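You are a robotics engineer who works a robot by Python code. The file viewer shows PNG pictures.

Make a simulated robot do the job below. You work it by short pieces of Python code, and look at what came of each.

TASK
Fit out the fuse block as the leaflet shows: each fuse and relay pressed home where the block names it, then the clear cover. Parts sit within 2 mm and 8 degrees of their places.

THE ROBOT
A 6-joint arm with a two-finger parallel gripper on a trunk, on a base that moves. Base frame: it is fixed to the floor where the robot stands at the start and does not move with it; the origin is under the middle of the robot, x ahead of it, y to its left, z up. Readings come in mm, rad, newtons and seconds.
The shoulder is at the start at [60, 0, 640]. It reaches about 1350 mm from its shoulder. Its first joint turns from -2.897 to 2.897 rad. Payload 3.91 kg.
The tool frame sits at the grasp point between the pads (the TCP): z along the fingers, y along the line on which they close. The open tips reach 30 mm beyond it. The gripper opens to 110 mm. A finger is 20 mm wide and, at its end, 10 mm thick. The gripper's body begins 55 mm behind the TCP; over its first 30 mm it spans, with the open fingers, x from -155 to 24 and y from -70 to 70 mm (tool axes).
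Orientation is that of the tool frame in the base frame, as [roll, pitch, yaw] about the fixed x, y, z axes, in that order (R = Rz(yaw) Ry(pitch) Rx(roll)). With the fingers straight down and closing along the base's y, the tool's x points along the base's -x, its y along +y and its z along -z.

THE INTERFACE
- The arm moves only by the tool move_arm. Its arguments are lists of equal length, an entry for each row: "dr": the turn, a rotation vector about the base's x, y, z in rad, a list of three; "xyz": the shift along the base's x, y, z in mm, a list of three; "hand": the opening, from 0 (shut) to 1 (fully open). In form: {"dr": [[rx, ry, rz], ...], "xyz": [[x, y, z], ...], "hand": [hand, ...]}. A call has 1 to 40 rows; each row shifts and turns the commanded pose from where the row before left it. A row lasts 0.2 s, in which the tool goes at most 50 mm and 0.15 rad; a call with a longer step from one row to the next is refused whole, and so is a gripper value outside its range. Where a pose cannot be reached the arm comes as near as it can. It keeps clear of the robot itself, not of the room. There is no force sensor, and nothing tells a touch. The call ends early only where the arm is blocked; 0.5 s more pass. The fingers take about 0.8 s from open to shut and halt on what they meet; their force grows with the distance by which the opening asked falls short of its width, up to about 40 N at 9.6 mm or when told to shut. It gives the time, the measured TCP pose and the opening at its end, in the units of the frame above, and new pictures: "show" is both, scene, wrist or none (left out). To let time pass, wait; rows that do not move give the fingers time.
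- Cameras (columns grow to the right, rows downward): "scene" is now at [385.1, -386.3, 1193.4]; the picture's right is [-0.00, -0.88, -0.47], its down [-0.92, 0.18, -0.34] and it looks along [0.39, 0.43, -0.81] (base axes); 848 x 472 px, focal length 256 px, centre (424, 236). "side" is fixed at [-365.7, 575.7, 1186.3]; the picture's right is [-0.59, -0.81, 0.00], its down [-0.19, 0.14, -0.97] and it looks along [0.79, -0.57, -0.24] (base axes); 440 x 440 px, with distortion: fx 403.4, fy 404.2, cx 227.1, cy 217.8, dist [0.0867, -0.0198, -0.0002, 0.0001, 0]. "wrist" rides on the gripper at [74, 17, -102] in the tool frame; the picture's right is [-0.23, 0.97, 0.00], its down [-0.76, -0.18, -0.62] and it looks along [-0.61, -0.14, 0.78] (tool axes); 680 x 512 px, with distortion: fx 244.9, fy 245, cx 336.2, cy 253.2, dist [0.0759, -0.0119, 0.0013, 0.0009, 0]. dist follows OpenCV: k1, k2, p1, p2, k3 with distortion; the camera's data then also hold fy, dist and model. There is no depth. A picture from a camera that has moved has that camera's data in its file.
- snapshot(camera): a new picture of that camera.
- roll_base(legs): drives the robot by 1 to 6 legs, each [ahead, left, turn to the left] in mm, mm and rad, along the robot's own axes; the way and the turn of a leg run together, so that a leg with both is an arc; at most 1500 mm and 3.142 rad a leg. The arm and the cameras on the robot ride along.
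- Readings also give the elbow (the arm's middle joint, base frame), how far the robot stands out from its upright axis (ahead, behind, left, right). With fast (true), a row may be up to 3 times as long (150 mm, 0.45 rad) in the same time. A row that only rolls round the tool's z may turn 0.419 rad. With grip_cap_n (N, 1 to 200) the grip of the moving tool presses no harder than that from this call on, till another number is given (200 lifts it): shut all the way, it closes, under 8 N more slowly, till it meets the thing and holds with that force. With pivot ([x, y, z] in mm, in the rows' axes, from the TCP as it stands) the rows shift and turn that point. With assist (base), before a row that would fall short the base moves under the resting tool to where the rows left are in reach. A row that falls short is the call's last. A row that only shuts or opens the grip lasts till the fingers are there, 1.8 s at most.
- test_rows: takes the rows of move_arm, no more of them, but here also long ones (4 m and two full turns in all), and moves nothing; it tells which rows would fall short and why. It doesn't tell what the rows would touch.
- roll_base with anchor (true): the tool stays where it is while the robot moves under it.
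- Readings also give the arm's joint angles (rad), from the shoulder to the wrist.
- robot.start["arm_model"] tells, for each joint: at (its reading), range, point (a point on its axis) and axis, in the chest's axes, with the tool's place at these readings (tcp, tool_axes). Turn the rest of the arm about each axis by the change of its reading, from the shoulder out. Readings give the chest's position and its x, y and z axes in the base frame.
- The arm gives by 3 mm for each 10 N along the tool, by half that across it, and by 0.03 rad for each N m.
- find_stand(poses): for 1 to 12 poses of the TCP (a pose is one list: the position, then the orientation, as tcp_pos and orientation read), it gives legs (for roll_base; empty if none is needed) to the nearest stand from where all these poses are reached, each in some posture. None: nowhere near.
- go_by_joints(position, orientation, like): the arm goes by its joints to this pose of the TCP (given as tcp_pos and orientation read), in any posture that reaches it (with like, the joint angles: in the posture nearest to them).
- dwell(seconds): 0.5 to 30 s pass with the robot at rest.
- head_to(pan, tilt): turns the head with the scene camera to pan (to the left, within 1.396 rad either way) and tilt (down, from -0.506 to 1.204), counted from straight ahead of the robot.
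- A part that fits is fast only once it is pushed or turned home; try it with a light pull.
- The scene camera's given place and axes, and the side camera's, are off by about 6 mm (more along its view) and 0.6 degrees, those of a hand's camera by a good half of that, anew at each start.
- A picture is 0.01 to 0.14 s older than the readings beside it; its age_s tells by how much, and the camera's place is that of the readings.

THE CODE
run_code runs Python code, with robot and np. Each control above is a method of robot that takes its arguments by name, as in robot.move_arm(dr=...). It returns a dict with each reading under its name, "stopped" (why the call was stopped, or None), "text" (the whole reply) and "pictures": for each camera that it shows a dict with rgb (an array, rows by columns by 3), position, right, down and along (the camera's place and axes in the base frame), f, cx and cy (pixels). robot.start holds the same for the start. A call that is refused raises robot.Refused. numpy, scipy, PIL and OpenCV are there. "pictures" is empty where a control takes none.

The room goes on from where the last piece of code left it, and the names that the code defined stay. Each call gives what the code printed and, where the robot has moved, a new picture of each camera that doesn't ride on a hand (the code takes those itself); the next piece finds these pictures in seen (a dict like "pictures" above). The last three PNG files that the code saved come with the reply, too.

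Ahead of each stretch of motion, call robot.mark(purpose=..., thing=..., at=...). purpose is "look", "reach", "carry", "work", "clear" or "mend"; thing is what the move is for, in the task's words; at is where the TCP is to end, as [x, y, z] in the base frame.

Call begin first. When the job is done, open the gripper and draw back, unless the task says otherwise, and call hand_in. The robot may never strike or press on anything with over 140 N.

Request:
begin()

```text
The code runs in /workdir/runs/start0.
time_s: 0.0
tcp_pos: [237.9, -423.4, 1134.9]
orientation: [3.141, -0.003, -3.141]
width: 110.0
joint angles: [1.175, -0.211, 0.0, 1.66, 0.0, 1.691, -1.175]
elbow: [26.3, 72.2, 1233.2]
robot x, y, heading: [-0.2, -1.7, -0.002]
stands out: [396.0, 305.0, 305.0, 494.0]
chest position: [61.2, -0.6, 639.1]
chest axes: [[1.0, 0.0, -0.0013], [0.0, 1.0, 0.0009], [0.0013, -0.0009, 1.0]]
head pan, tilt: [0.485, -0.401]
at 0 s; pictures: scene, side
```

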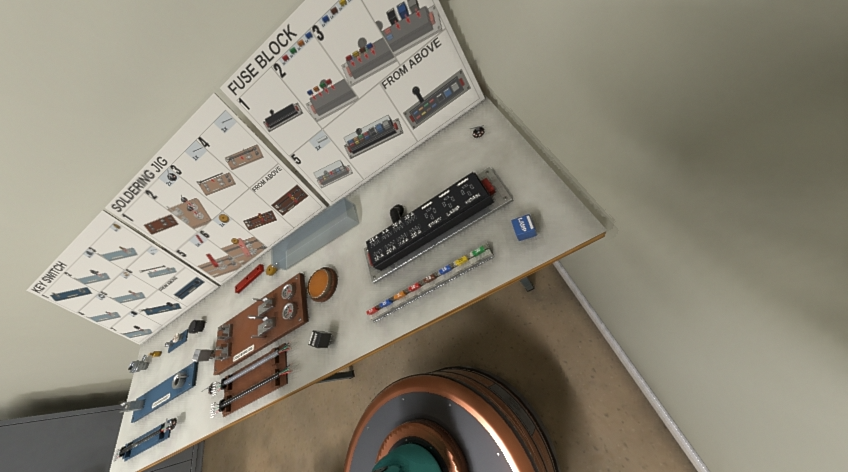

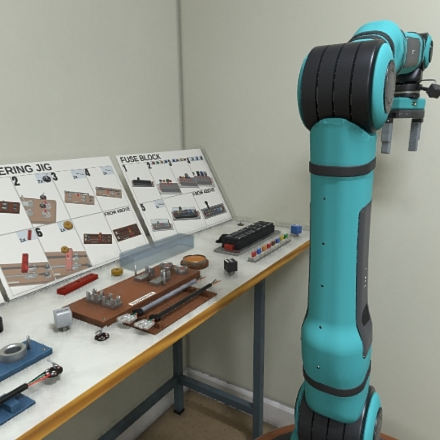

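```python
from PIL import Image
import cv2, json
print({k:v for k,v in robot.start.items() if k not in('pictures','text')})
for k,p in robot.start['pictures'].items():
    print(k,{a:b for a,b in p.items() if a!='rgb'})
w=robot.snapshot(camera='wrist')
print(w['text'])
print({a:b for a,b in w['pictures']['wrist'].items() if a!='rgb'})
Image.fromarray(w['pictures']['wrist']['rgb']).save('w0.png')
s=robot.start['pictures']['scene']['rgb']
def crop(img,x0,y0,x1,y1,sc,name):
    im=Image.fromarray(img).crop((x0,y0,x1,y1)).resize((int((x1-x0)*sc),int((y1-y0)*sc)),Image.BICUBIC); im.save(name)
crop(s,210,0,500,210,4,'a.png')
crop(s,290,150,560,360,4,'b.png')
```

```text
{'stopped': None, 'time_s': 0.0, 'tcp_pos': [237.9, -423.4, 1134.9], 'orientation': [3.141, -0.003, -3.141], 'width': 110.0, 'joint angles': [1.175, -0.211, 0.0, 1.66, 0.0, 1.691, -1.175], 'elbow': [26.3, 72.2, 1233.2], 'robot x, y, heading': [-0.2, -1.7, -0.002], 'stands out': [396.0, 305.0, 305.0, 494.0], 'chest position': [61.2, -0.6, 639.1], 'chest axes': [[1.0, 0.0, -0.0013], [0.0, 1.0, 0.0009], [0.0013, -0.0009, 1.0]], 'head pan, tilt': [0.485, -0.401], 'arm_model': {'at': [1.17478, -0.21136, 0.0, 1.66051, 0.00017, 1.6921, -1.17478], 'range': [[-2.86234, 2.86234], [-1.46608, 2.05949], [0.0, 0.0], [0.03491, 2.56563], [-2.86234, 2.86234], [-2.00713, 2.00713], [-3.00197, 3.00197]], 'point': [[-0.7, 0.5, -149.4], [-0.9, 0.6, 0.6], [-15.5, 35.2, 174.4], [-32.2, 74.2, 589.8], [32.6, -80.9, 657.2], [175.0, -421.6, 702.8], [175.1, -421.7, 632.8]], 'axis': [[0.0013, -0.0009, -1.0], [0.9226, 0.3858, 0.0009], [0.0, 0.0, 0.0], [0.9226, 0.3858, 0.0009], [0.3828, -0.9157, 0.1227], [0.9226, 0.3858, 0.0011], [0.0017, -0.0012, -1.0]], 'slides': [False, False, False, False, False, False, False], 'tcp': [175.4, -421.9, 497.8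], 'tool_axes': [[-1.0, 0.0, -0.0017], [0.0, 1.0, -0.0012], [0.0017, -0.0012, -1.0]]}}
scene {'position': array([ 385.1, -386.3, 1193.4]), 'right': array([-4.000e-04, -8.845e-01, -4.666e-01]), 'down': array([-0.9207,  0.1824, -0.3449]), 'along': array([ 0.3902,  0.4294, -0.8144]), 'f': 256.2, 'cx': 424.0, 'cy': 236.0, 'age_s': 0.034}
wrist {'position': array([ 163.6, -404.9, 1237.2]), 'right': array([ 2.268e-01,  9.740e-01, -1.000e-04]), 'down': array([ 0.7621, -0.1775,  0.6226]), 'along': array([ 0.6064, -0.1413, -0.7824]), 'f': 244.9, 'cx': 336.2, 'cy': 253.2, 'fy': 245.0, 'dist': array([ 0.0759, -0.0119,  0.0013,  0.0009,  0.    ]), 'model': 'radial', 'age_s': 0.052}
side {'position': array([-365.7,  575.7, 1186.3]), 'right': array([-0.5893, -0.8079,  0.    ]), 'down': array([-0.191 ,  0.1393, -0.9716]), 'along': array([ 0.785 , -0.5725, -0.2365]), 'f': 403.4, 'cx': 227.1, 'cy': 217.8, 'fy': 404.2, 'dist': array([ 0.0867, -0.0198, -0.0002,  0.0001,  0.    ]), 'model': 'radial', 'age_s': 0.128}
taken
{'position': array([ 163.6, -404.9, 1237.2]), 'right': array([ 2.268e-01,  9.740e-01, -1.000e-04]), 'down': array([ 0.7621, -0.1775,  0.6226]), 'along': array([ 0.6064, -0.1413, -0.7824]), 'f': 244.9, 'cx': 336.2, 'cy': 253.2, 'fy': 245.0, 'dist': array([ 0.0759, -0.0119,  0.0013,  0.0009,  0.    ]), 'model': 'radial', 'age_s': 0.052}
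at 0 s; pictures: w0.png, a.png, b.png
```

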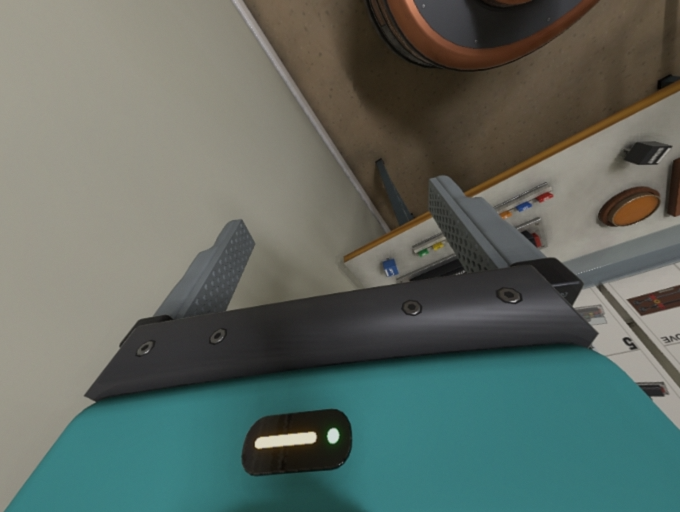

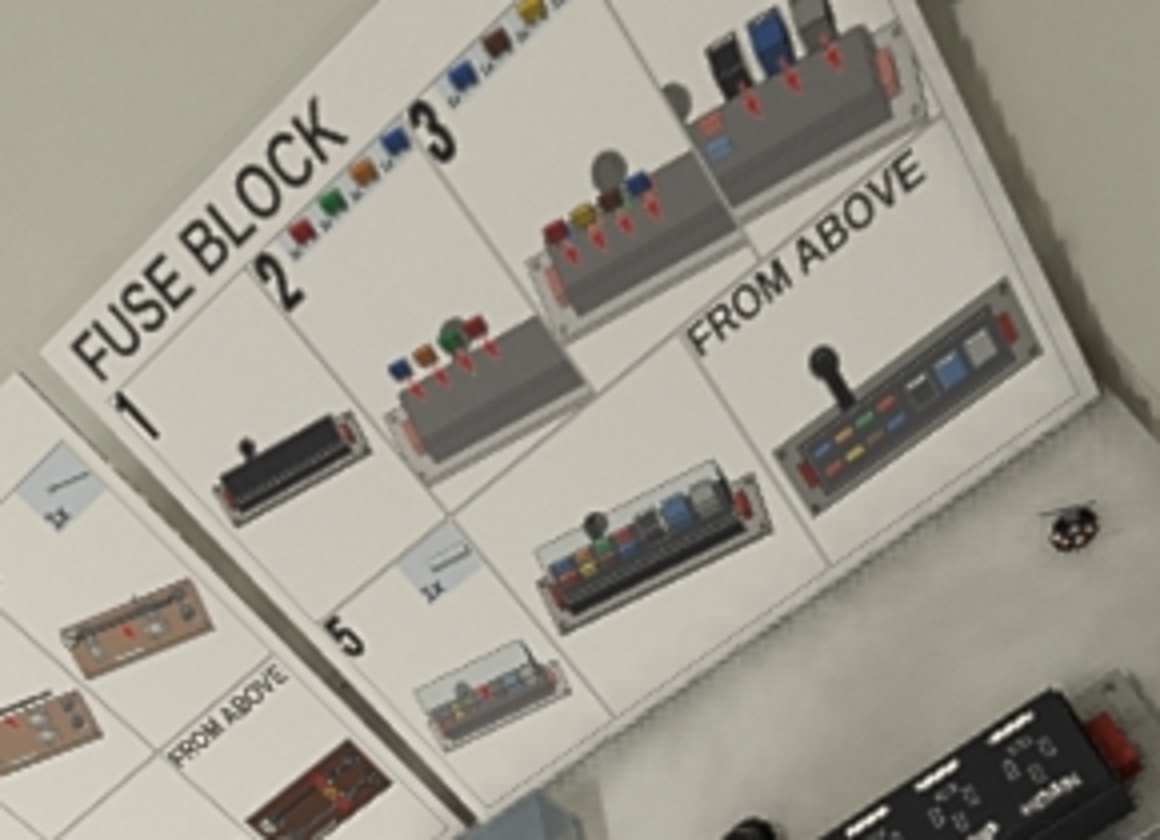

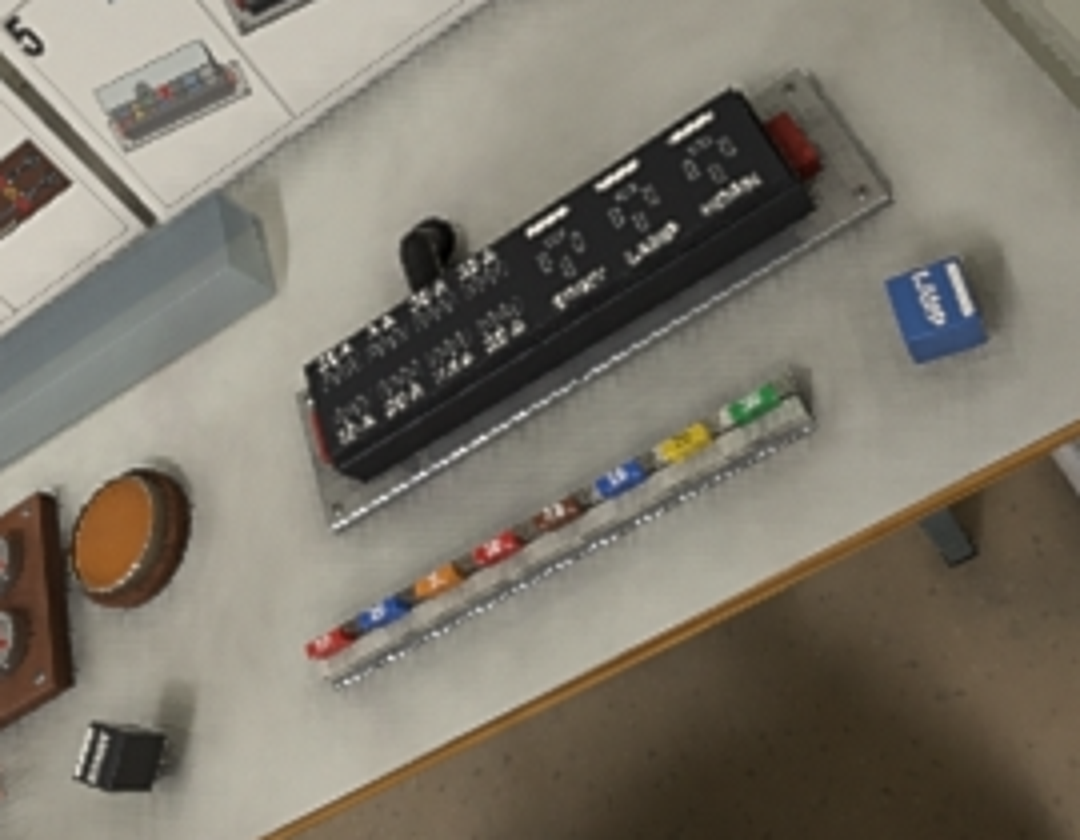

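```python
crop(s,100,220,370,472,4,'a.png')
sd=robot.start['pictures']['side']['rgb']
crop(sd,0,130,320,440,3.5,'b.png')
crop(sd,280,0,440,200,5,'c.png')
```

```text
at 0 s; pictures: a.png, b.png, c.png
```

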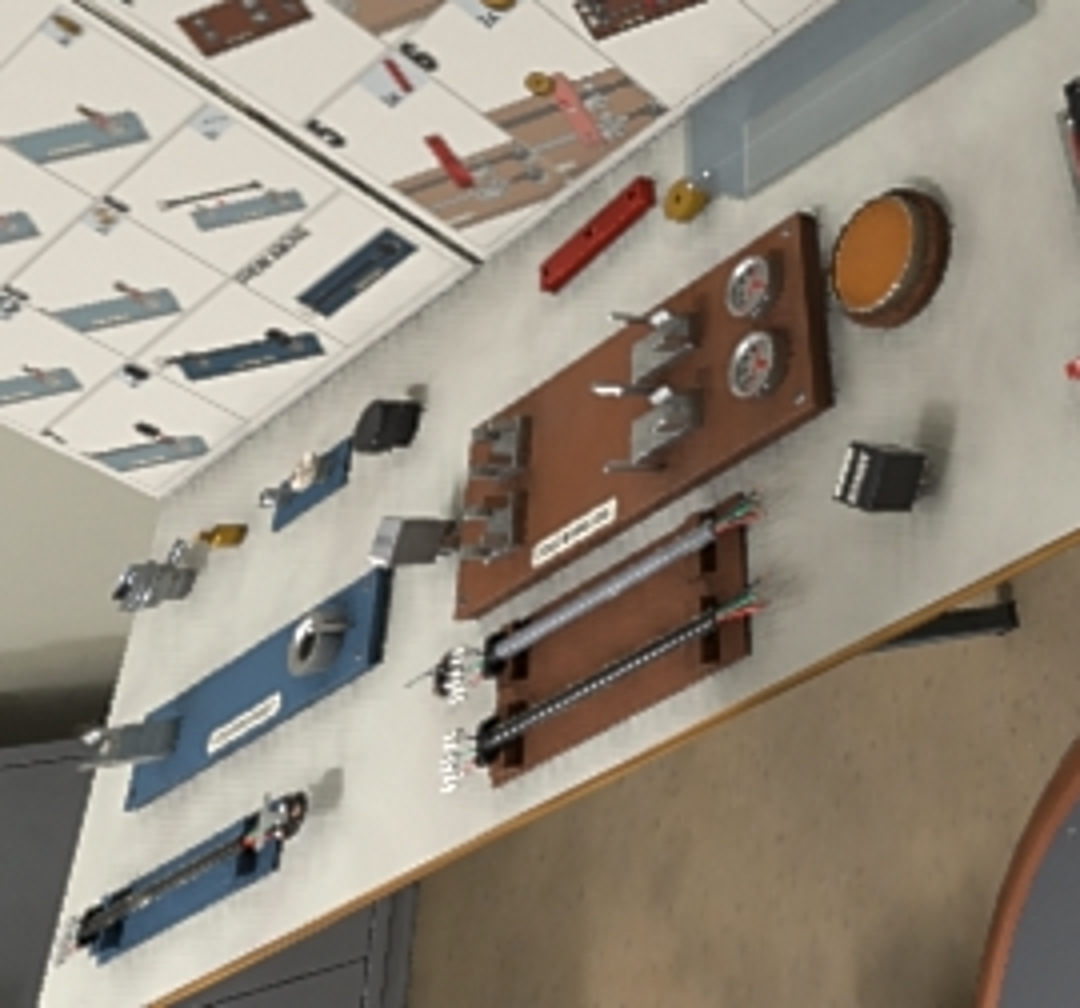

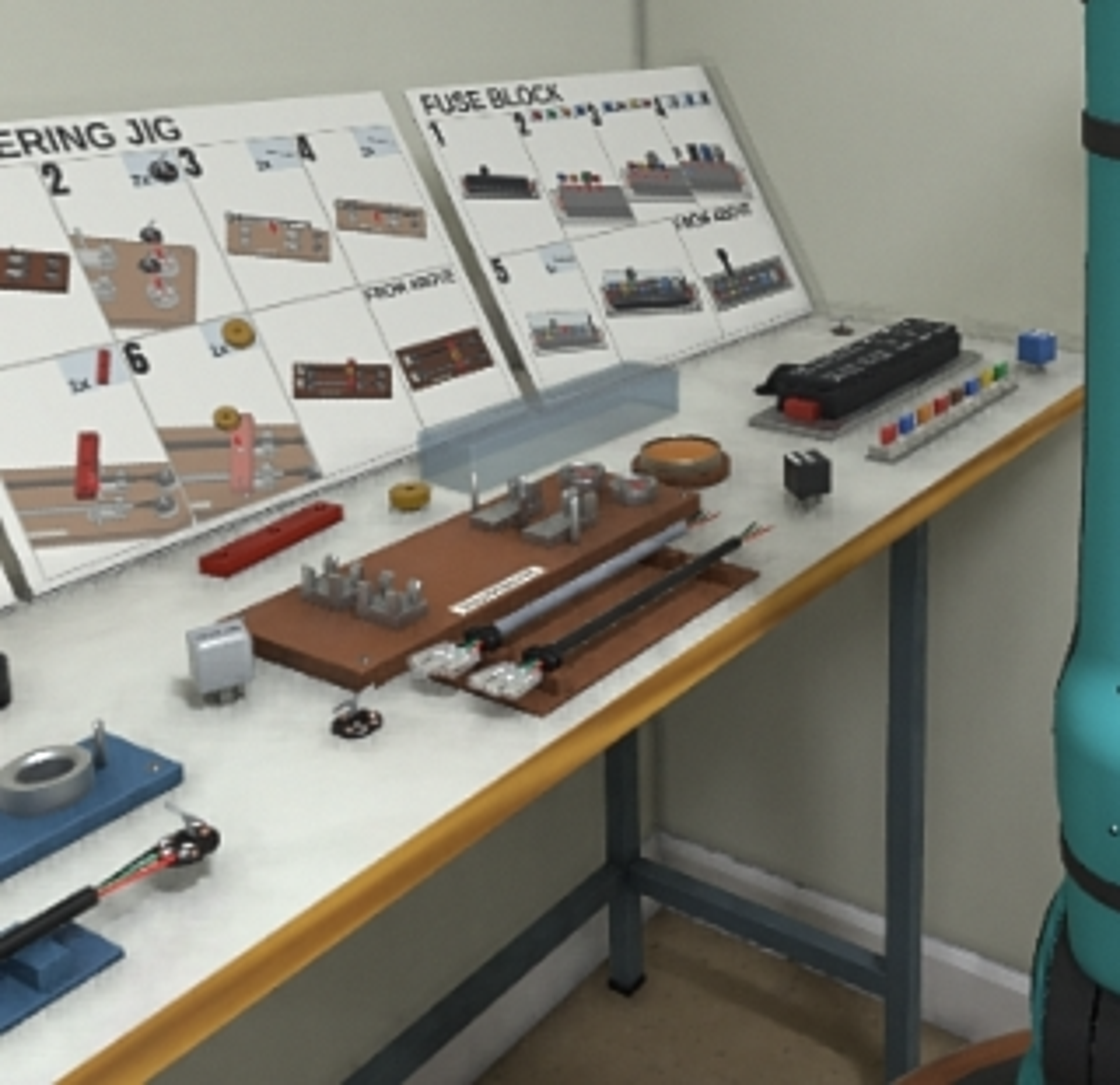

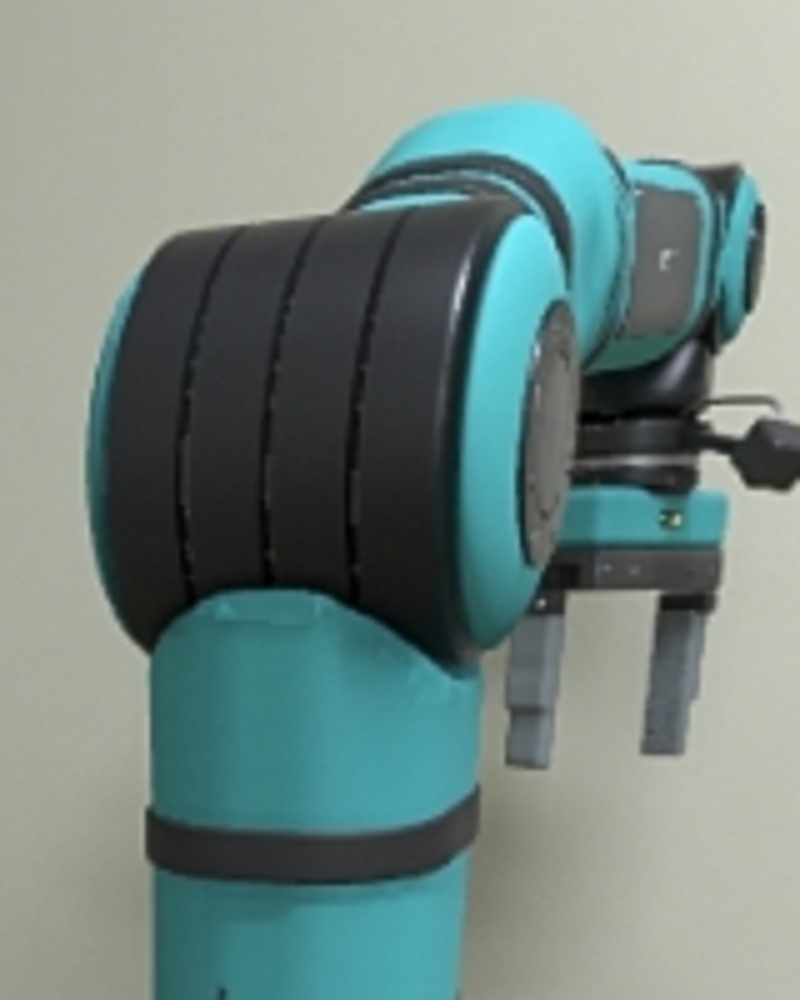

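```python
from scipy.spatial.transform import Rotation as Rot
def Kd(p):
    K=np.array([[p['f'],0,p['cx']],[0,p.get('fy',p['f']),p['cy']],[0,0,1.]])
    d=np.array(p.get('dist',np.zeros(5)),float)
    return K,d
def Rc(p):
    M=np.array([p['right'],p['down'],p['along']],float).T
    U,_,Vt=np.linalg.svd(M); return U@Vt
def ray(p,uv):
    K,d=Kd(p)
    n=cv2.undistortPointsIter(np.array([[uv]],float),K,d,None,None,(3,50,1e-9))[0,0]
    v=Rc(p)@np.array([n[0],n[1],1.]); return np.array(p['position'],float),v/np.linalg.norm(v)
def proj(p,X):
    K,d=Kd(p); X=np.atleast_2d(np.array(X,float))
    Xc=(X-np.array(p['position']))@Rc(p)
    x=Xc[:,0]/Xc[:,2]; y=Xc[:,1]/Xc[:,2]; r2=x*x+y*y
    k=1+d[0]*r2+d[1]*r2**2+d[4]*r2**3
    xd=x*k+2*d[2]*x*y+d[3]*(r2+2*x*x); yd=y*k+d[2]*(r2+2*y*y)+2*d[3]*x*y
    return np.c_[K[0,0]*xd+K[0,2],K[1,1]*yd+K[1,2]]
def onz(p,uv,z):
    o,v=ray(p,uv); return o+v*(z-o[2])/v[2]
def tri(obs):
    A=np.zeros((3,3));b=np.zeros(3);rs=[]
    for p,uv in obs:
        o,v=ray(p,uv);M=np.eye(3)-np.outer(v,v);A+=M;b+=M@o;rs.append((o,M))
    X=np.linalg.solve(A,b); return X,[round(float(np.linalg.norm(M@(X-o))),2) for o,M in rs]
np.set_printoptions(precision=2,suppress=True,linewidth=150)
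S0=robot.start['pictures']['scene'];D0=robot.start['pictures']['side'];W0=robot.start['pictures']['wrist']
def sc(x,y): return (290+x/4-.5,150+y/4-.5)
def sc2(x,y): return (100+x/4-.5,220+y/4-.5)
def sdp(x,y): return (x/3.5-.5,130+y/3.5-.5)
print('blue relay top',tri([(S0,sc(930,295)),(D0,sdp(1037,334)),(W0,(389,262))]))
print('black relay top',tri([(S0,sc2(855,475)),(D0,sdp(808,456)),(W0,(660,154))]))
print('grey relay top',tri([(S0,sc2(385,540)),(D0,sdp(218,629))]))
print('orange top',tri([(S0,sc2(875,253)),(D0,sdp(680,449)),(W0,(637,210))]))
print('plate corner',tri([(S0,sc(335,525)),(D0,sdp(832,436))]))
print('table corner',tri([(S0,(606,232)),(W0,(344,259))]))
print('red fuse',tri([(S0,sc(328,640)),(D0,sdp(888,428)),(W0,(545,198))]))
print('green fuse',tri([(S0,sc(752,402)),(D0,sdp(1001,366)),(W0,(424,253))]))
```

```text
blue relay top (array([ 534.31, -363.97,  843.88]), [9.29, 7.45, 15.64])
black relay top (array([392.64,  14.87, 851.11]), [3.25, 1.91, 1.77])
grey relay top (array([363.35, 414.95, 849.7 ]), [0.06, 0.06])
orange top (array([502.53,  50.97, 831.6 ]), [0.07, 0.42, 0.48])
plate corner (array([493.12, -83.91, 819.17]), [2.17, 2.17])
table corner (array([ 528.17, -464.27,  792.26]), [6.92, 6.92])
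red fuse (array([439.61, -99.9 , 835.68]), [2.84, 0.12, 2.92])
green fuse (array([ 515.4 , -294.4 ,  836.08]), [5.7, 0.43, 5.62])
at 0 s; pictures: none, as the robot has not moved
```

```python
def ortho(p,z,xr,yr,res,name=None,ang=0,org=(0,0),grid=None):
    # picture up = +x', picture left = +y'
    xs=np.arange(xr[1],xr[0],-res); ys=np.arange(yr[1],yr[0],-res)
    Y,X=np.meshgrid(ys,xs); c,s_=np.cos(ang),np.sin(ang)
    P=np.c_[org[0]+c*X.ravel()-s_*Y.ravel(),org[1]+s_*X.ravel()+c*Y.ravel(),np.full(X.size,z)]
    uv=proj(p,P).astype(np.float32)
    bad=((P-p['position'])@Rc(p))[:,2]<1; uv[bad]=-10
    im=cv2.remap(p['rgb'],uv[:,0].reshape(X.shape),uv[:,1].reshape(X.shape),cv2.INTER_CUBIC)
    if grid:
        im=im.copy()
        for gx in np.arange(np.ceil(xr[0]/grid)*grid,xr[1],grid):
            r=int(round((xr[1]-gx)/res)); cv2.line(im,(0,r),(12,r),(255,0,0),1); cv2.putText(im,'%d'%gx,(14,r+4),0,0.4,(255,0,0),1)
            for gy in np.arange(np.ceil(yr[0]/grid)*grid,yr[1],grid):
                cc=int(round((yr[1]-gy)/res)); cv2.drawMarker(im,(cc,r),(255,0,255),0,5,1)
        for gy in np.arange(np.ceil(yr[0]/grid)*grid,yr[1],grid):
            cc=int(round((yr[1]-gy)/res)); cv2.line(im,(cc,0),(cc,12),(255,0,0),1); cv2.putText(im,'%d'%gy,(cc-12,24),0,0.4,(255,0,0),1)
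    if name: Image.fromarray(im).save(name)
    return im
ortho(S0,812,(150,850),(-550,650),1.0,'a.png',grid=100)
crop(W0['rgb'],330,120,680,320,3.5,'b.png');
```

```text
at 0 s; pictures: a.png, b.png
```

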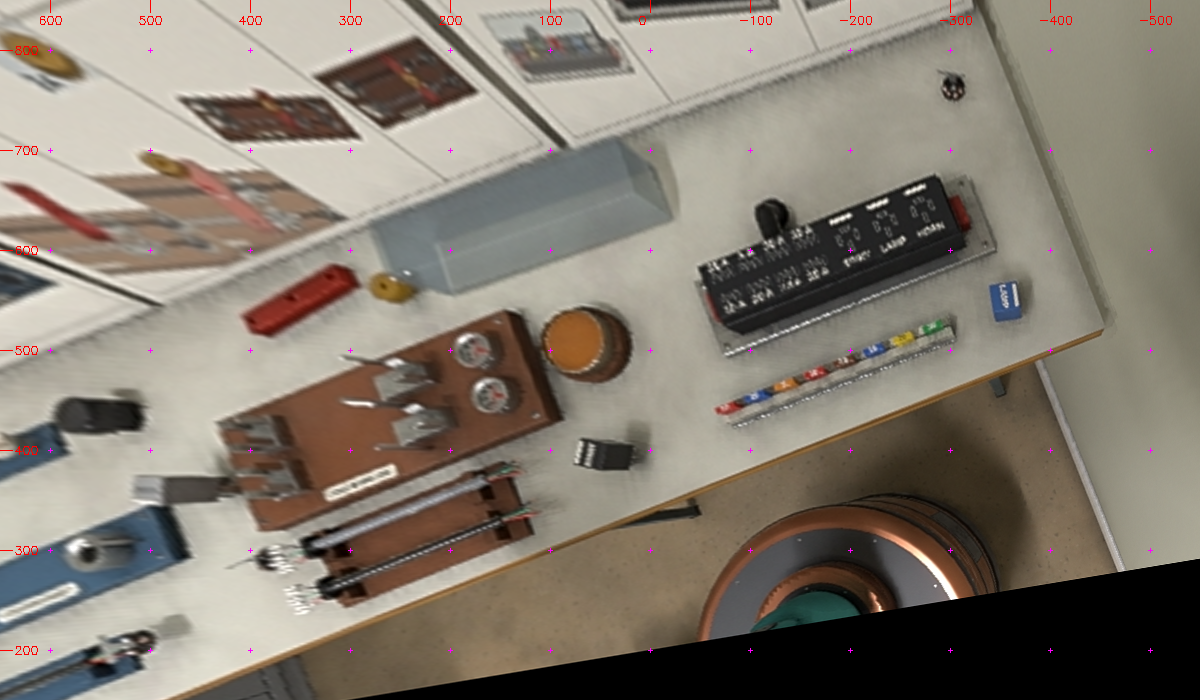

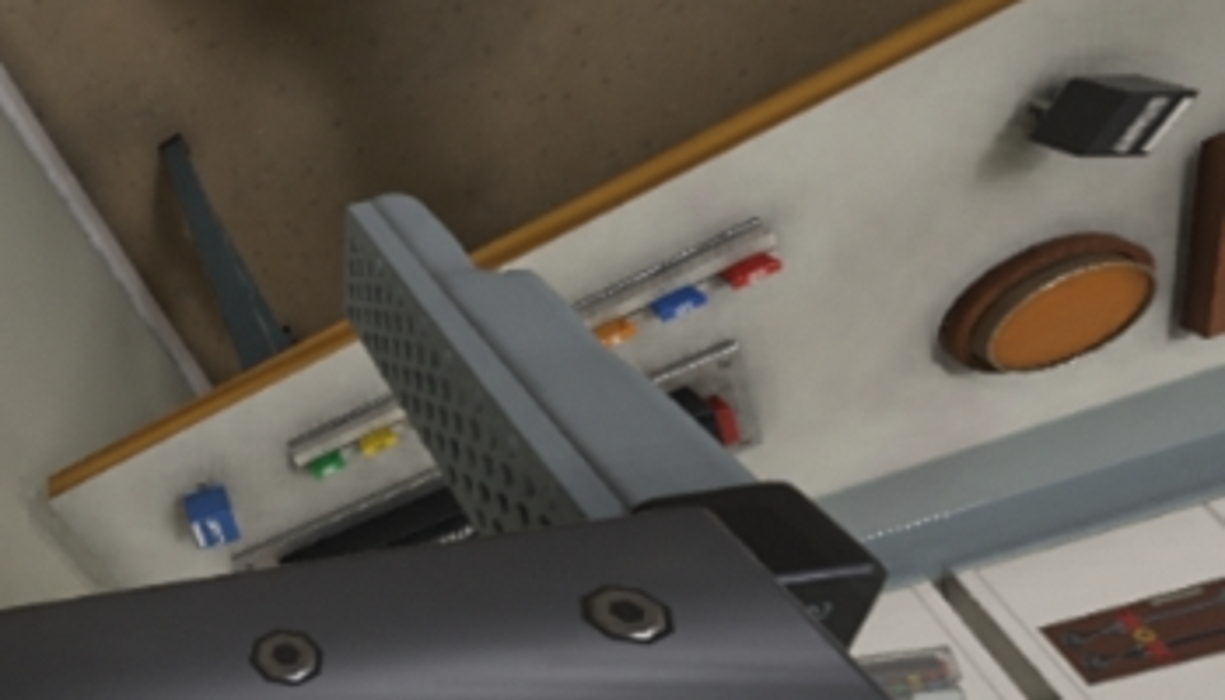

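```python
TH=np.radians(21.5)
def T2B(p):
    c,s_=np.cos(TH),np.sin(TH); return np.array([c*p[0]-s_*p[1],s_*p[0]+c*p[1],p[2]])
def B2T(p):
    c,s_=np.cos(TH),np.sin(TH); return np.array([c*p[0]+s_*p[1],-s_*p[0]+c*p[1],p[2]])
crop(s,540,200,740,472,4,'a.png')
for uv in [(554,266),(620,360),(695,468)]: print('skirting foot',B2T(onz(S0,uv,0)))
for uv in [(606,232),(484,98),(545,165)]: print('table right edge',B2T(onz(S0,uv,812)))
print('tcp',B2T(robot.start['tcp_pos']))
for n,p in dict(blue=(534,-364,848),black=(392,15,850),grey=(363,415,850),red=(440,-100,836),green=(515,-294,836)).items(): print(n,B2T(p))
```

```text
skirting foot [ 504.55 -611.58    0.  ]
skirting foot [ 118.53 -614.19    0.  ]
skirting foot [-179.57 -614.35    0.  ]
table right edge [ 317.79 -612.87  812.  ]
table right edge [ 666.32 -608.75  812.  ]
table right edge [ 454.71 -611.25  812.  ]
tcp [  66.17 -481.13 1134.9 ]
blue [ 363.44 -534.38  848.  ]
black [ 370.22 -129.71  850.  ]
grey [489.84 253.08 850.  ]
red [ 372.73 -254.3   836.  ]
green [ 371.41 -462.29  836.  ]
at 0 s; pictures: a.png
```

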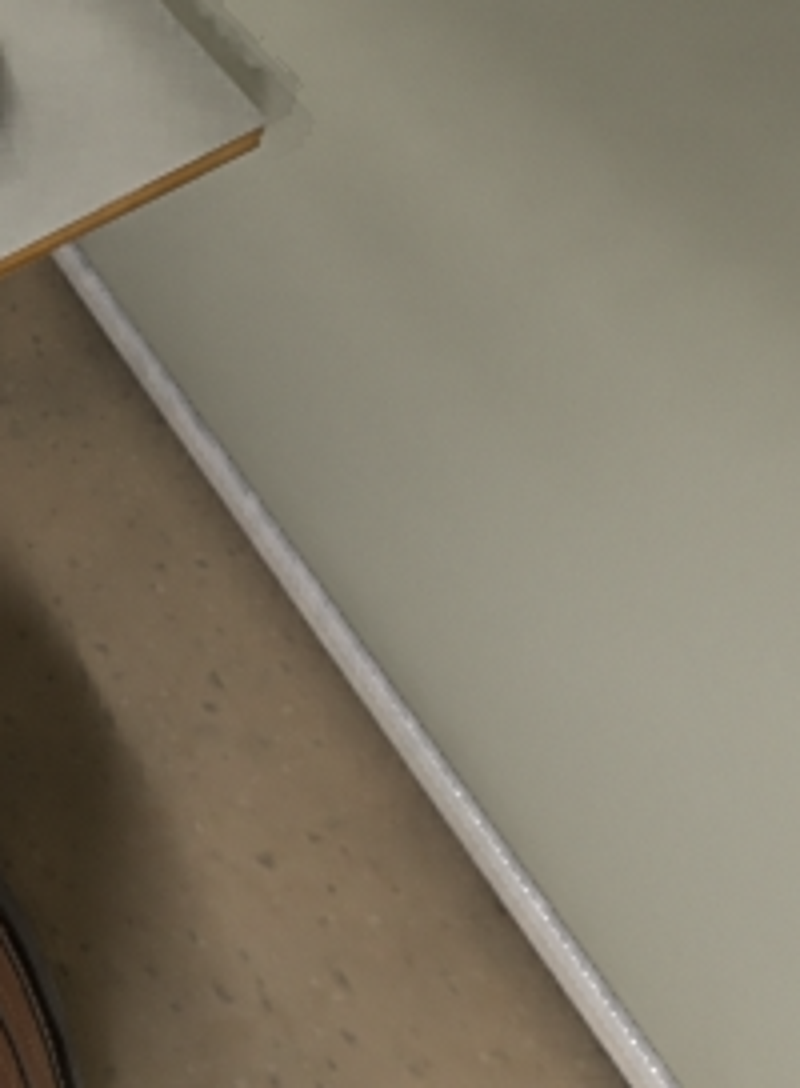

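```python
import pickle
LOG=[]
def Rof(o): return Rot.from_euler('xyz',o).as_matrix()
def Rdown(psi):  # tool x along yaw psi (base), z down
    x=np.array([np.cos(psi),np.sin(psi),0]);z=np.array([0,0,-1.]);return np.c_[x,np.cross(z,x),z]
CMD=dict(p=np.array(robot.start['tcp_pos']),R=Rof(robot.start['orientation']),h=1.0)
LAST=[robot.start]
def rec(r,tag=''):
    e=dict(tag=tag,p=np.array(r['tcp_pos']),R=Rof(r['orientation']),w=r['width'],q=r['joint angles'],t=r['time_s'],cp=CMD['p'].copy(),cR=CMD['R'].copy(),head=r.get('head pan, tilt'))
    for c in ('scene','wrist'):
        e[c]=robot.snapshot(camera=c)['pictures'][c]
    LOG.append(e); return e
def rows_to(p0,R0,h0,p,R,h,v=40,w=0.13,nmin=2,ease=True):
    d=p-p0; rv=Rot.from_matrix(R@R0.T).as_rotvec()
    n=max(nmin,int(np.ceil(max(np.linalg.norm(d)/v,np.linalg.norm(rv)/w))))
    if ease and n>=3:
        n+=1; wt=np.ones(n); wt[0]=wt[-1]=.5
    else: wt=np.ones(n)
    wt/=wt.sum(); cs=np.cumsum(wt)
    return [list(rv*a) for a in wt],[list(d*a) for a in wt],[float(h0+(h-h0)*a) for a in cs]
def state(r):
    p=np.array(r['tcp_pos']);R=Rof(r['orientation'])
    print('t',r['time_s'],'stopped',r['stopped'],'T',B2T(p),'err(T)',B2T(p-CMD['p']),'rot err mrad(T)',B2T(Rot.from_matrix(R@CMD['R'].T).as_rotvec()*1000),'w',r['width'])
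def path(way,test=False,**kw):
    # way: list of dict(p=,R=,h= (mm),v=,n=)
    p0,R0,h0=CMD['p'],CMD['R'],CMD['h'];DR=[];XYZ=[];H=[]
    for wp in way:
        p=np.array(wp.get('p',p0),float);R=wp.get('R',R0);h=wp['h']/110 if 'h' in wp else h0
        a,b,c=rows_to(p0,R0,h0,p,R,h,v=wp.get('v',40),nmin=wp.get('n',1),ease=wp.get('ease',len(way)==1))
        if wp.get('hnow'): c=[h]*len(c)
        DR+=a;XYZ+=b;H+=c;p0,R0,h0=p,R,h
    DR=[[float(x) for x in a] for a in DR];XYZ=[[float(x) for x in a] for a in XYZ];H=[min(1.,max(0.,x)) for x in H]
    if test:
        t=robot.test_rows(dr=DR,xyz=XYZ,hand=H); print(len(DR),t['text']); return t
    r=robot.move_arm(dr=DR,xyz=XYZ,hand=H,**kw)
    CMD.update(p=p0,R=R0,h=h0); LAST[0]=r; state(r); return r
PSI=TH-np.pi/2
path([dict(p=T2B((260,-400,1080)),R=Rdown(PSI-1.0),h=110),dict(p=T2B((420,-350,1000)),R=Rdown(PSI),h=70),dict(p=T2B((372,-343,870)),h=25)],test=True)
robot.mark(purpose='look',thing='fuse block and fingers',at=[237.9,-423.4,1134.9])
r=robot.head_to(pan=-0.4,tilt=0.5); print(r['text'])
e=rec(r,'start')
robot.mark(purpose='reach',thing='red 10 A fuse',at=list(T2B((372,-343,860))))
r=path([dict(p=T2B((260,-400,1080)),R=Rdown(PSI-1.0),h=110)]); print(r['text'])
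e=rec(r,'way1')
Image.fromarray(LOG[0]['scene']['rgb']).save('a.png');Image.fromarray(e['wrist']['rgb']).save('b.png')
for e in LOG:
    for c in('scene','wrist'): print(c,e['R'].T@(e[c]['position']-e['p']),(e['R'].T@Rc(e[c])).T.ravel())
```

```text
20 every row is in reach
time_s: 1.6
tcp_pos: [238.1, -423.4, 1134.7]
orientation: [3.139, -0.003, -3.141]
width: 110.0
joint angles: [1.175, -0.211, 0.0, 1.66, 0.0, 1.693, -1.175]
elbow: [31.5, 69.6, 1229.7]
robot x, y, heading: [-0.2, -1.7, -0.002]
stands out: [350.0, 305.0, 305.0, 494.0]
chest position: [61.2, -0.6, 639.1]
chest axes: [[1.0, 0.0, -0.0013], [0.0, 1.0, 0.0009], [0.0013, -0.0009, 1.0]]
head pan, tilt: [-0.4, 0.497]
t 4.7 stopped None T [ 258.71 -397.26 1081.8 ] err(T) [-1.29  2.74  1.8 ] rot err mrad(T) [ 4.88 -2.81 -0.44] w 110.0
time_s: 4.7
tcp_pos: [386.3, -274.8, 1081.8]
orientation: [3.139, 0.005, -2.196]
width: 110.0
joint angles: [0.703, -0.279, 0.0, 1.815, 0.005, 1.607, -1.648]
elbow: [-30.8, 78.1, 1222.8]
joints allow a turn about the tool's z of: [4.538, -1.222]
robot x, y, heading: [-0.2, -1.7, -0.002]
stands out: [491.0, 305.0, 305.0, 349.0]
chest position: [61.2, -0.3, 639.1]
chest axes: [[1.0, 0.0, -0.0015], [0.0, 1.0, 0.0005], [0.0015, -0.0005, 1.0]]
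head pan, tilt: [-0.4, 0.497]
scene [-60.76 -38.73 -40.38] [ 0.   -0.92 -0.39  0.88  0.19 -0.44  0.48 -0.34  0.81]
wrist [  74.5    18.61 -102.23] [-0.23  0.97  0.   -0.76 -0.18 -0.62 -0.61 -0.14  0.78]
scene [-60.43 -38.93 -39.6 ] [ 0.   -0.92 -0.39  0.88  0.19 -0.44  0.48 -0.34  0.81]
wrist [  72.79   17.9  -100.42] [-0.23  0.97  0.   -0.76 -0.18 -0.62 -0.61 -0.14  0.78]
at 5 s; pictures: scene, side, a.png, b.png
```

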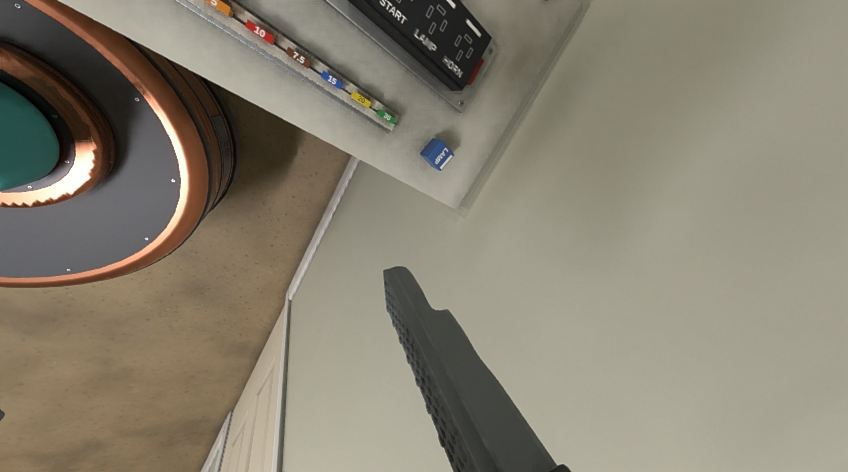

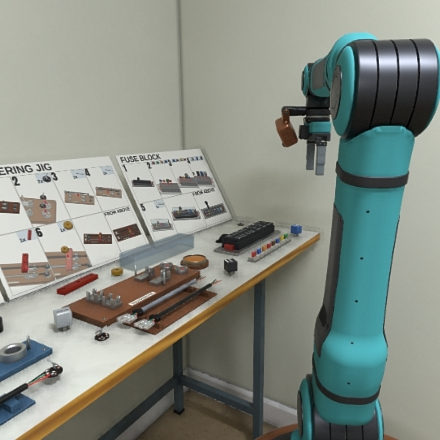

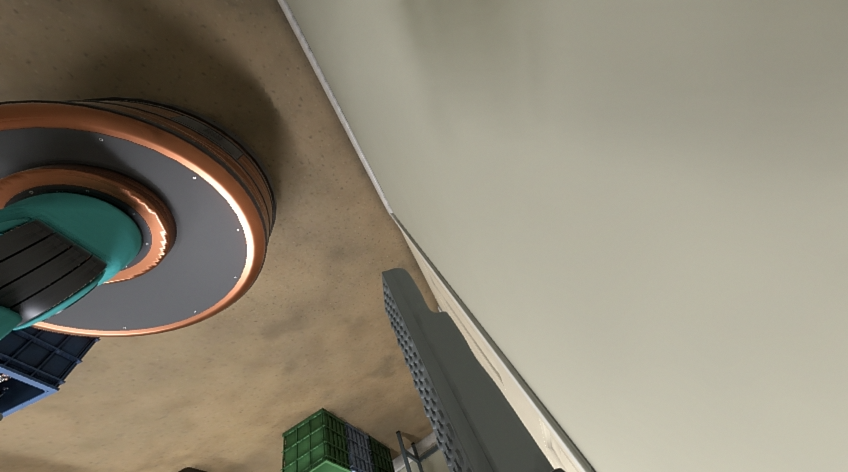

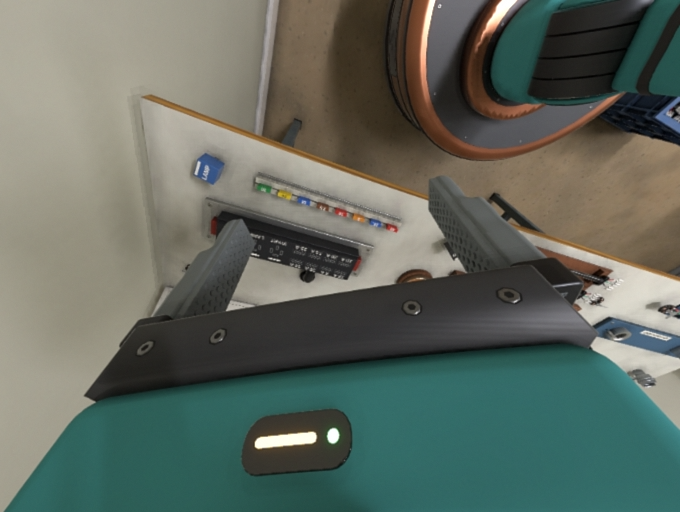

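```python
w=robot.snapshot(camera='wrist'); print({k:v for k,v in w.items() if k!='pictures'})
print(w['pictures']['wrist']['position'],LOG[-1]['wrist']['position'],r['pictures'].keys())
print(seen['scene']['position'],LOG[-1]['scene']['position'])
crop(seen['side']['rgb'],255,60,355,190,8,'a.png')
e=LOG[-1]
def tool2b(e,x): return e['p']+np.array(x,float)@e['R'].T
print(proj(seen['side'],tool2b(e,[[0,55,30],[0,-55,30],[-60.5,-38.8,-40],[-83,0,-130],[74,17,-102]])))
for n,x in dict(a=[-10,-55,30],b=[10,-55,30],c=[0,0,30],d=[0,0,45]).items(): print(n,proj(e['scene'],tool2b(e,x)),proj(e['wrist'],tool2b(e,x)))
```

```text
{'stopped': None, 'text': 'taken', 'taken': ''}
[ 329.1 -323.9 1181.9] [ 329.1 -323.9 1181.9] dict_keys([])
[ 453.2 -248.8 1121.6] [ 453.2 -248.8 1121.6]
[[320.94 172.12]
 [312.07 167.35]
 [292.96 142.7 ]
 [288.49 108.47]
 [349.64 119.31]]
a [[387.71 268.  ]] [[257.26 245.12]]
b [[391.41 311.96]] [[243.08 219.39]]
c [[200.26 342.06]] [[334.91 215.68]]
d [[214.82 306.66]] [[335.02 204.07]]
at 5 s; pictures: a.png
```

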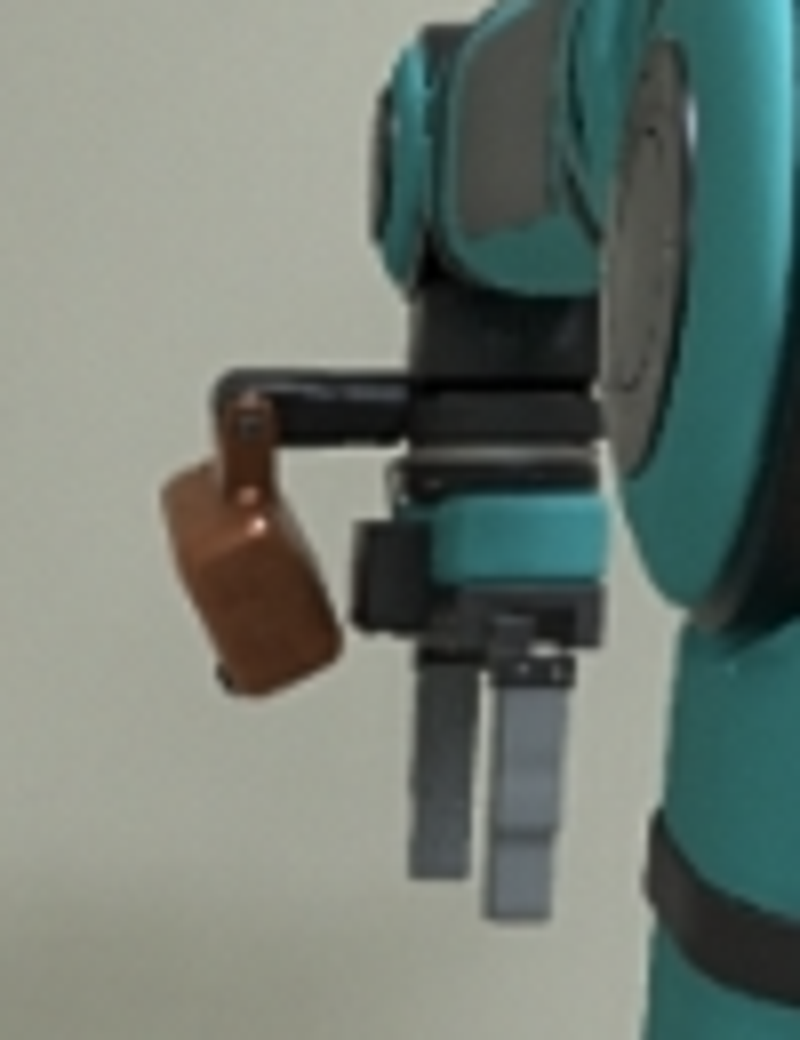

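```python
r=path([dict(p=T2B((395,-335,985)),R=Rdown(PSI),h=60)])
e=rec(r,'way2')
def up(img,name,sc=1.6): Image.fromarray(img).resize((int(img.shape[1]*sc),int(img.shape[0]*sc)),Image.BICUBIC).save(name)
up(e['scene']['rgb'],'a.png');up(e['wrist']['rgb'],'b.png',1.8)
for c in('scene','wrist'): print(c,e['R'].T@(e[c]['position']-e['p']),Rot.from_matrix(e['R'].T@Rc(e[c])).as_rotvec()*1000)
```

```text
t 7.3 stopped None T [ 394.26 -332.54  986.8 ] err(T) [-0.74  2.46  1.8 ] rot err mrad(T) [ 4.   -1.6  -1.45] w 59.9
scene [-59.63 -37.68 -39.7 ] [  -76.7    682.79 -1417.97]
wrist [  73.73   17.32 -101.32] [-476.71 -602.27 1720.12]
at 7 s; pictures: scene, side, a.png, b.png
```

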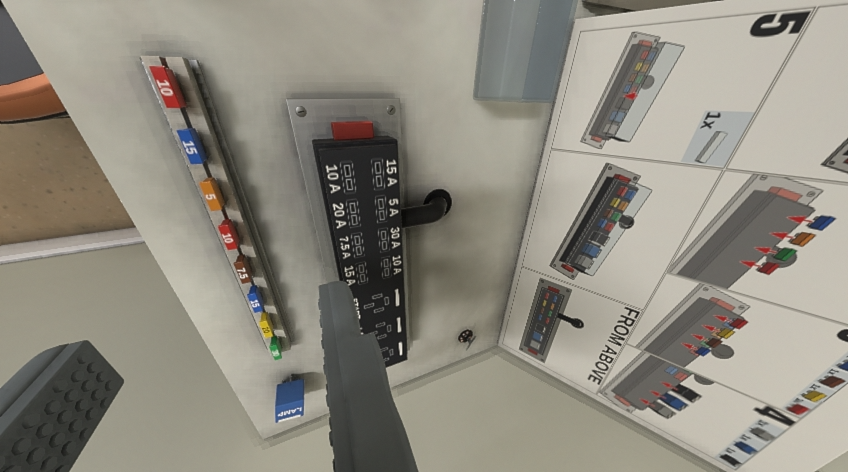

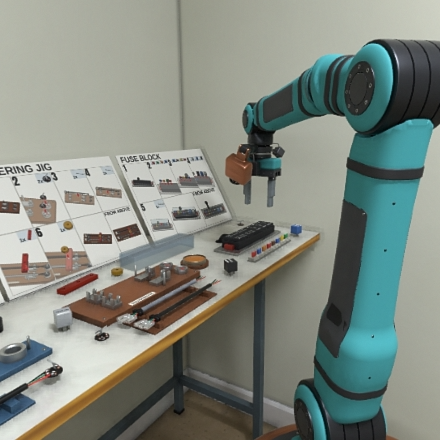

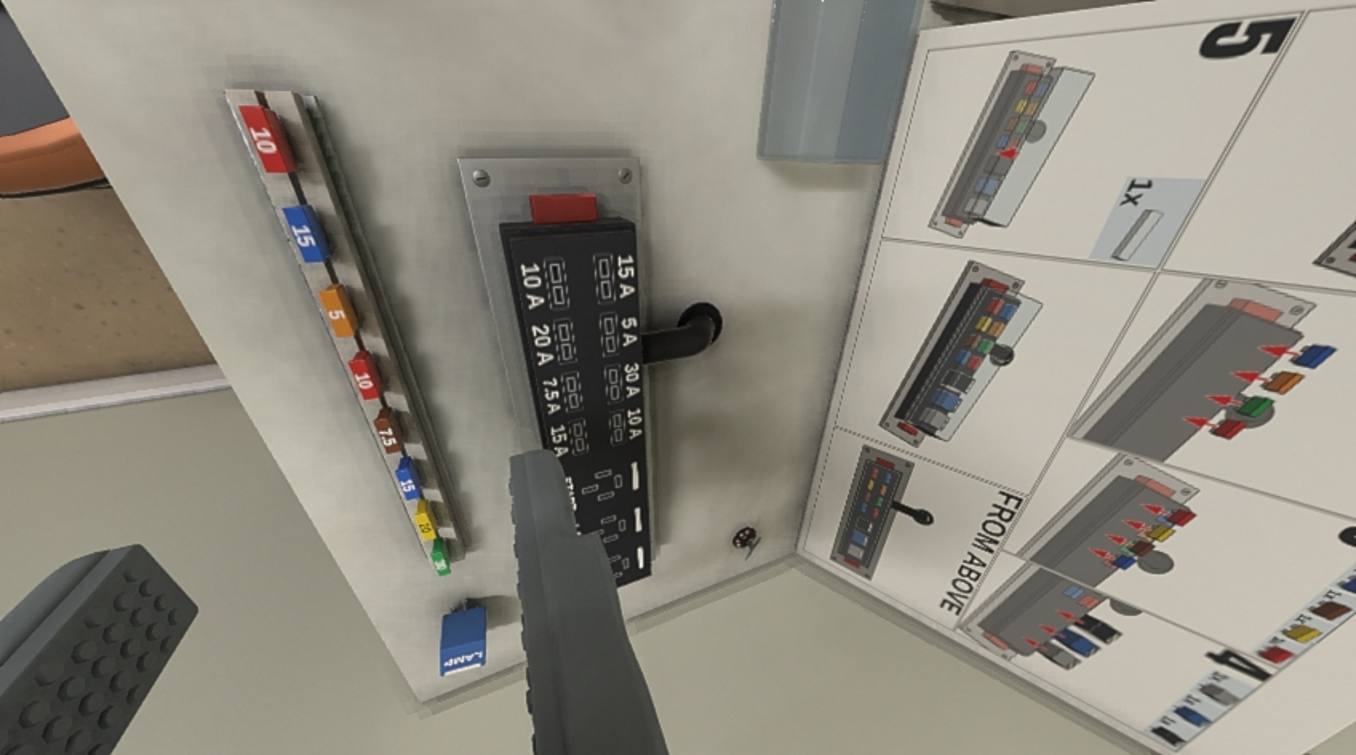

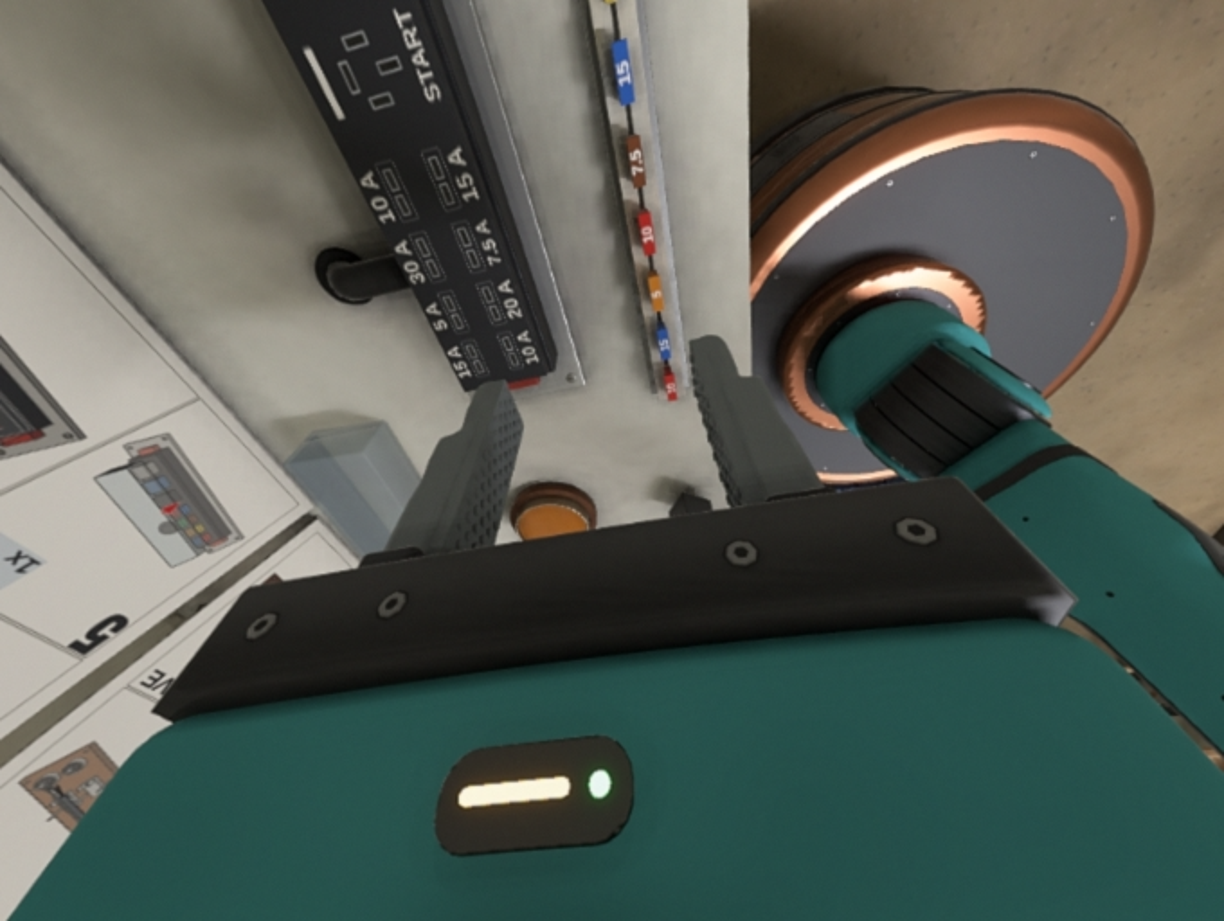

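```python
def orthoT(p,z,xr,yr,res,name=None,grid=None): return ortho(p,z,xr,yr,res,name,ang=TH,grid=grid)
e=LOG[-1]
# plane sweep for the block top
def gray(a): return cv2.cvtColor(a,cv2.COLOR_RGB2GRAY).astype(np.float32)
for z in range(832,856,2):
    A=gray(orthoT(e['scene'],z,(455,500),(-345,-275),0.25));B=gray(orthoT(e['wrist'],z,(445,510),(-355,-265),0.25))
    m=cv2.matchTemplate(B,A,cv2.TM_CCOEFF_NORMED);_,mx,_,l=cv2.minMaxLoc(m);print(z,round(mx,2),(np.array(l)-40)*.25)
A=orthoT(e['scene'],844,(350,540),(-520,-230),0.25,'a.png',grid=20)
B=orthoT(e['wrist'],844,(350,540),(-520,-230),0.25,'b.png',grid=20)
```

```text
832 0.53 [  4. -10.]
834 0.55 [  5. -10.]
836 0.57 [ 6.25 -9.5 ]
838 0.58 [ 7.5 -9. ]
840 0.6 [ 8.5  -8.75]
842 0.61 [ 9.75 -8.5 ]
844 0.61 [10. -8.]
846 0.6 [-4.5  -7.25]
848 0.61 [-3. -7.]
850 0.65 [-10.    -6.75]
852 0.67 [-9.25 -6.25]
854 0.68 [-8. -6.]
at 7 s; pictures: a.png, b.png
```

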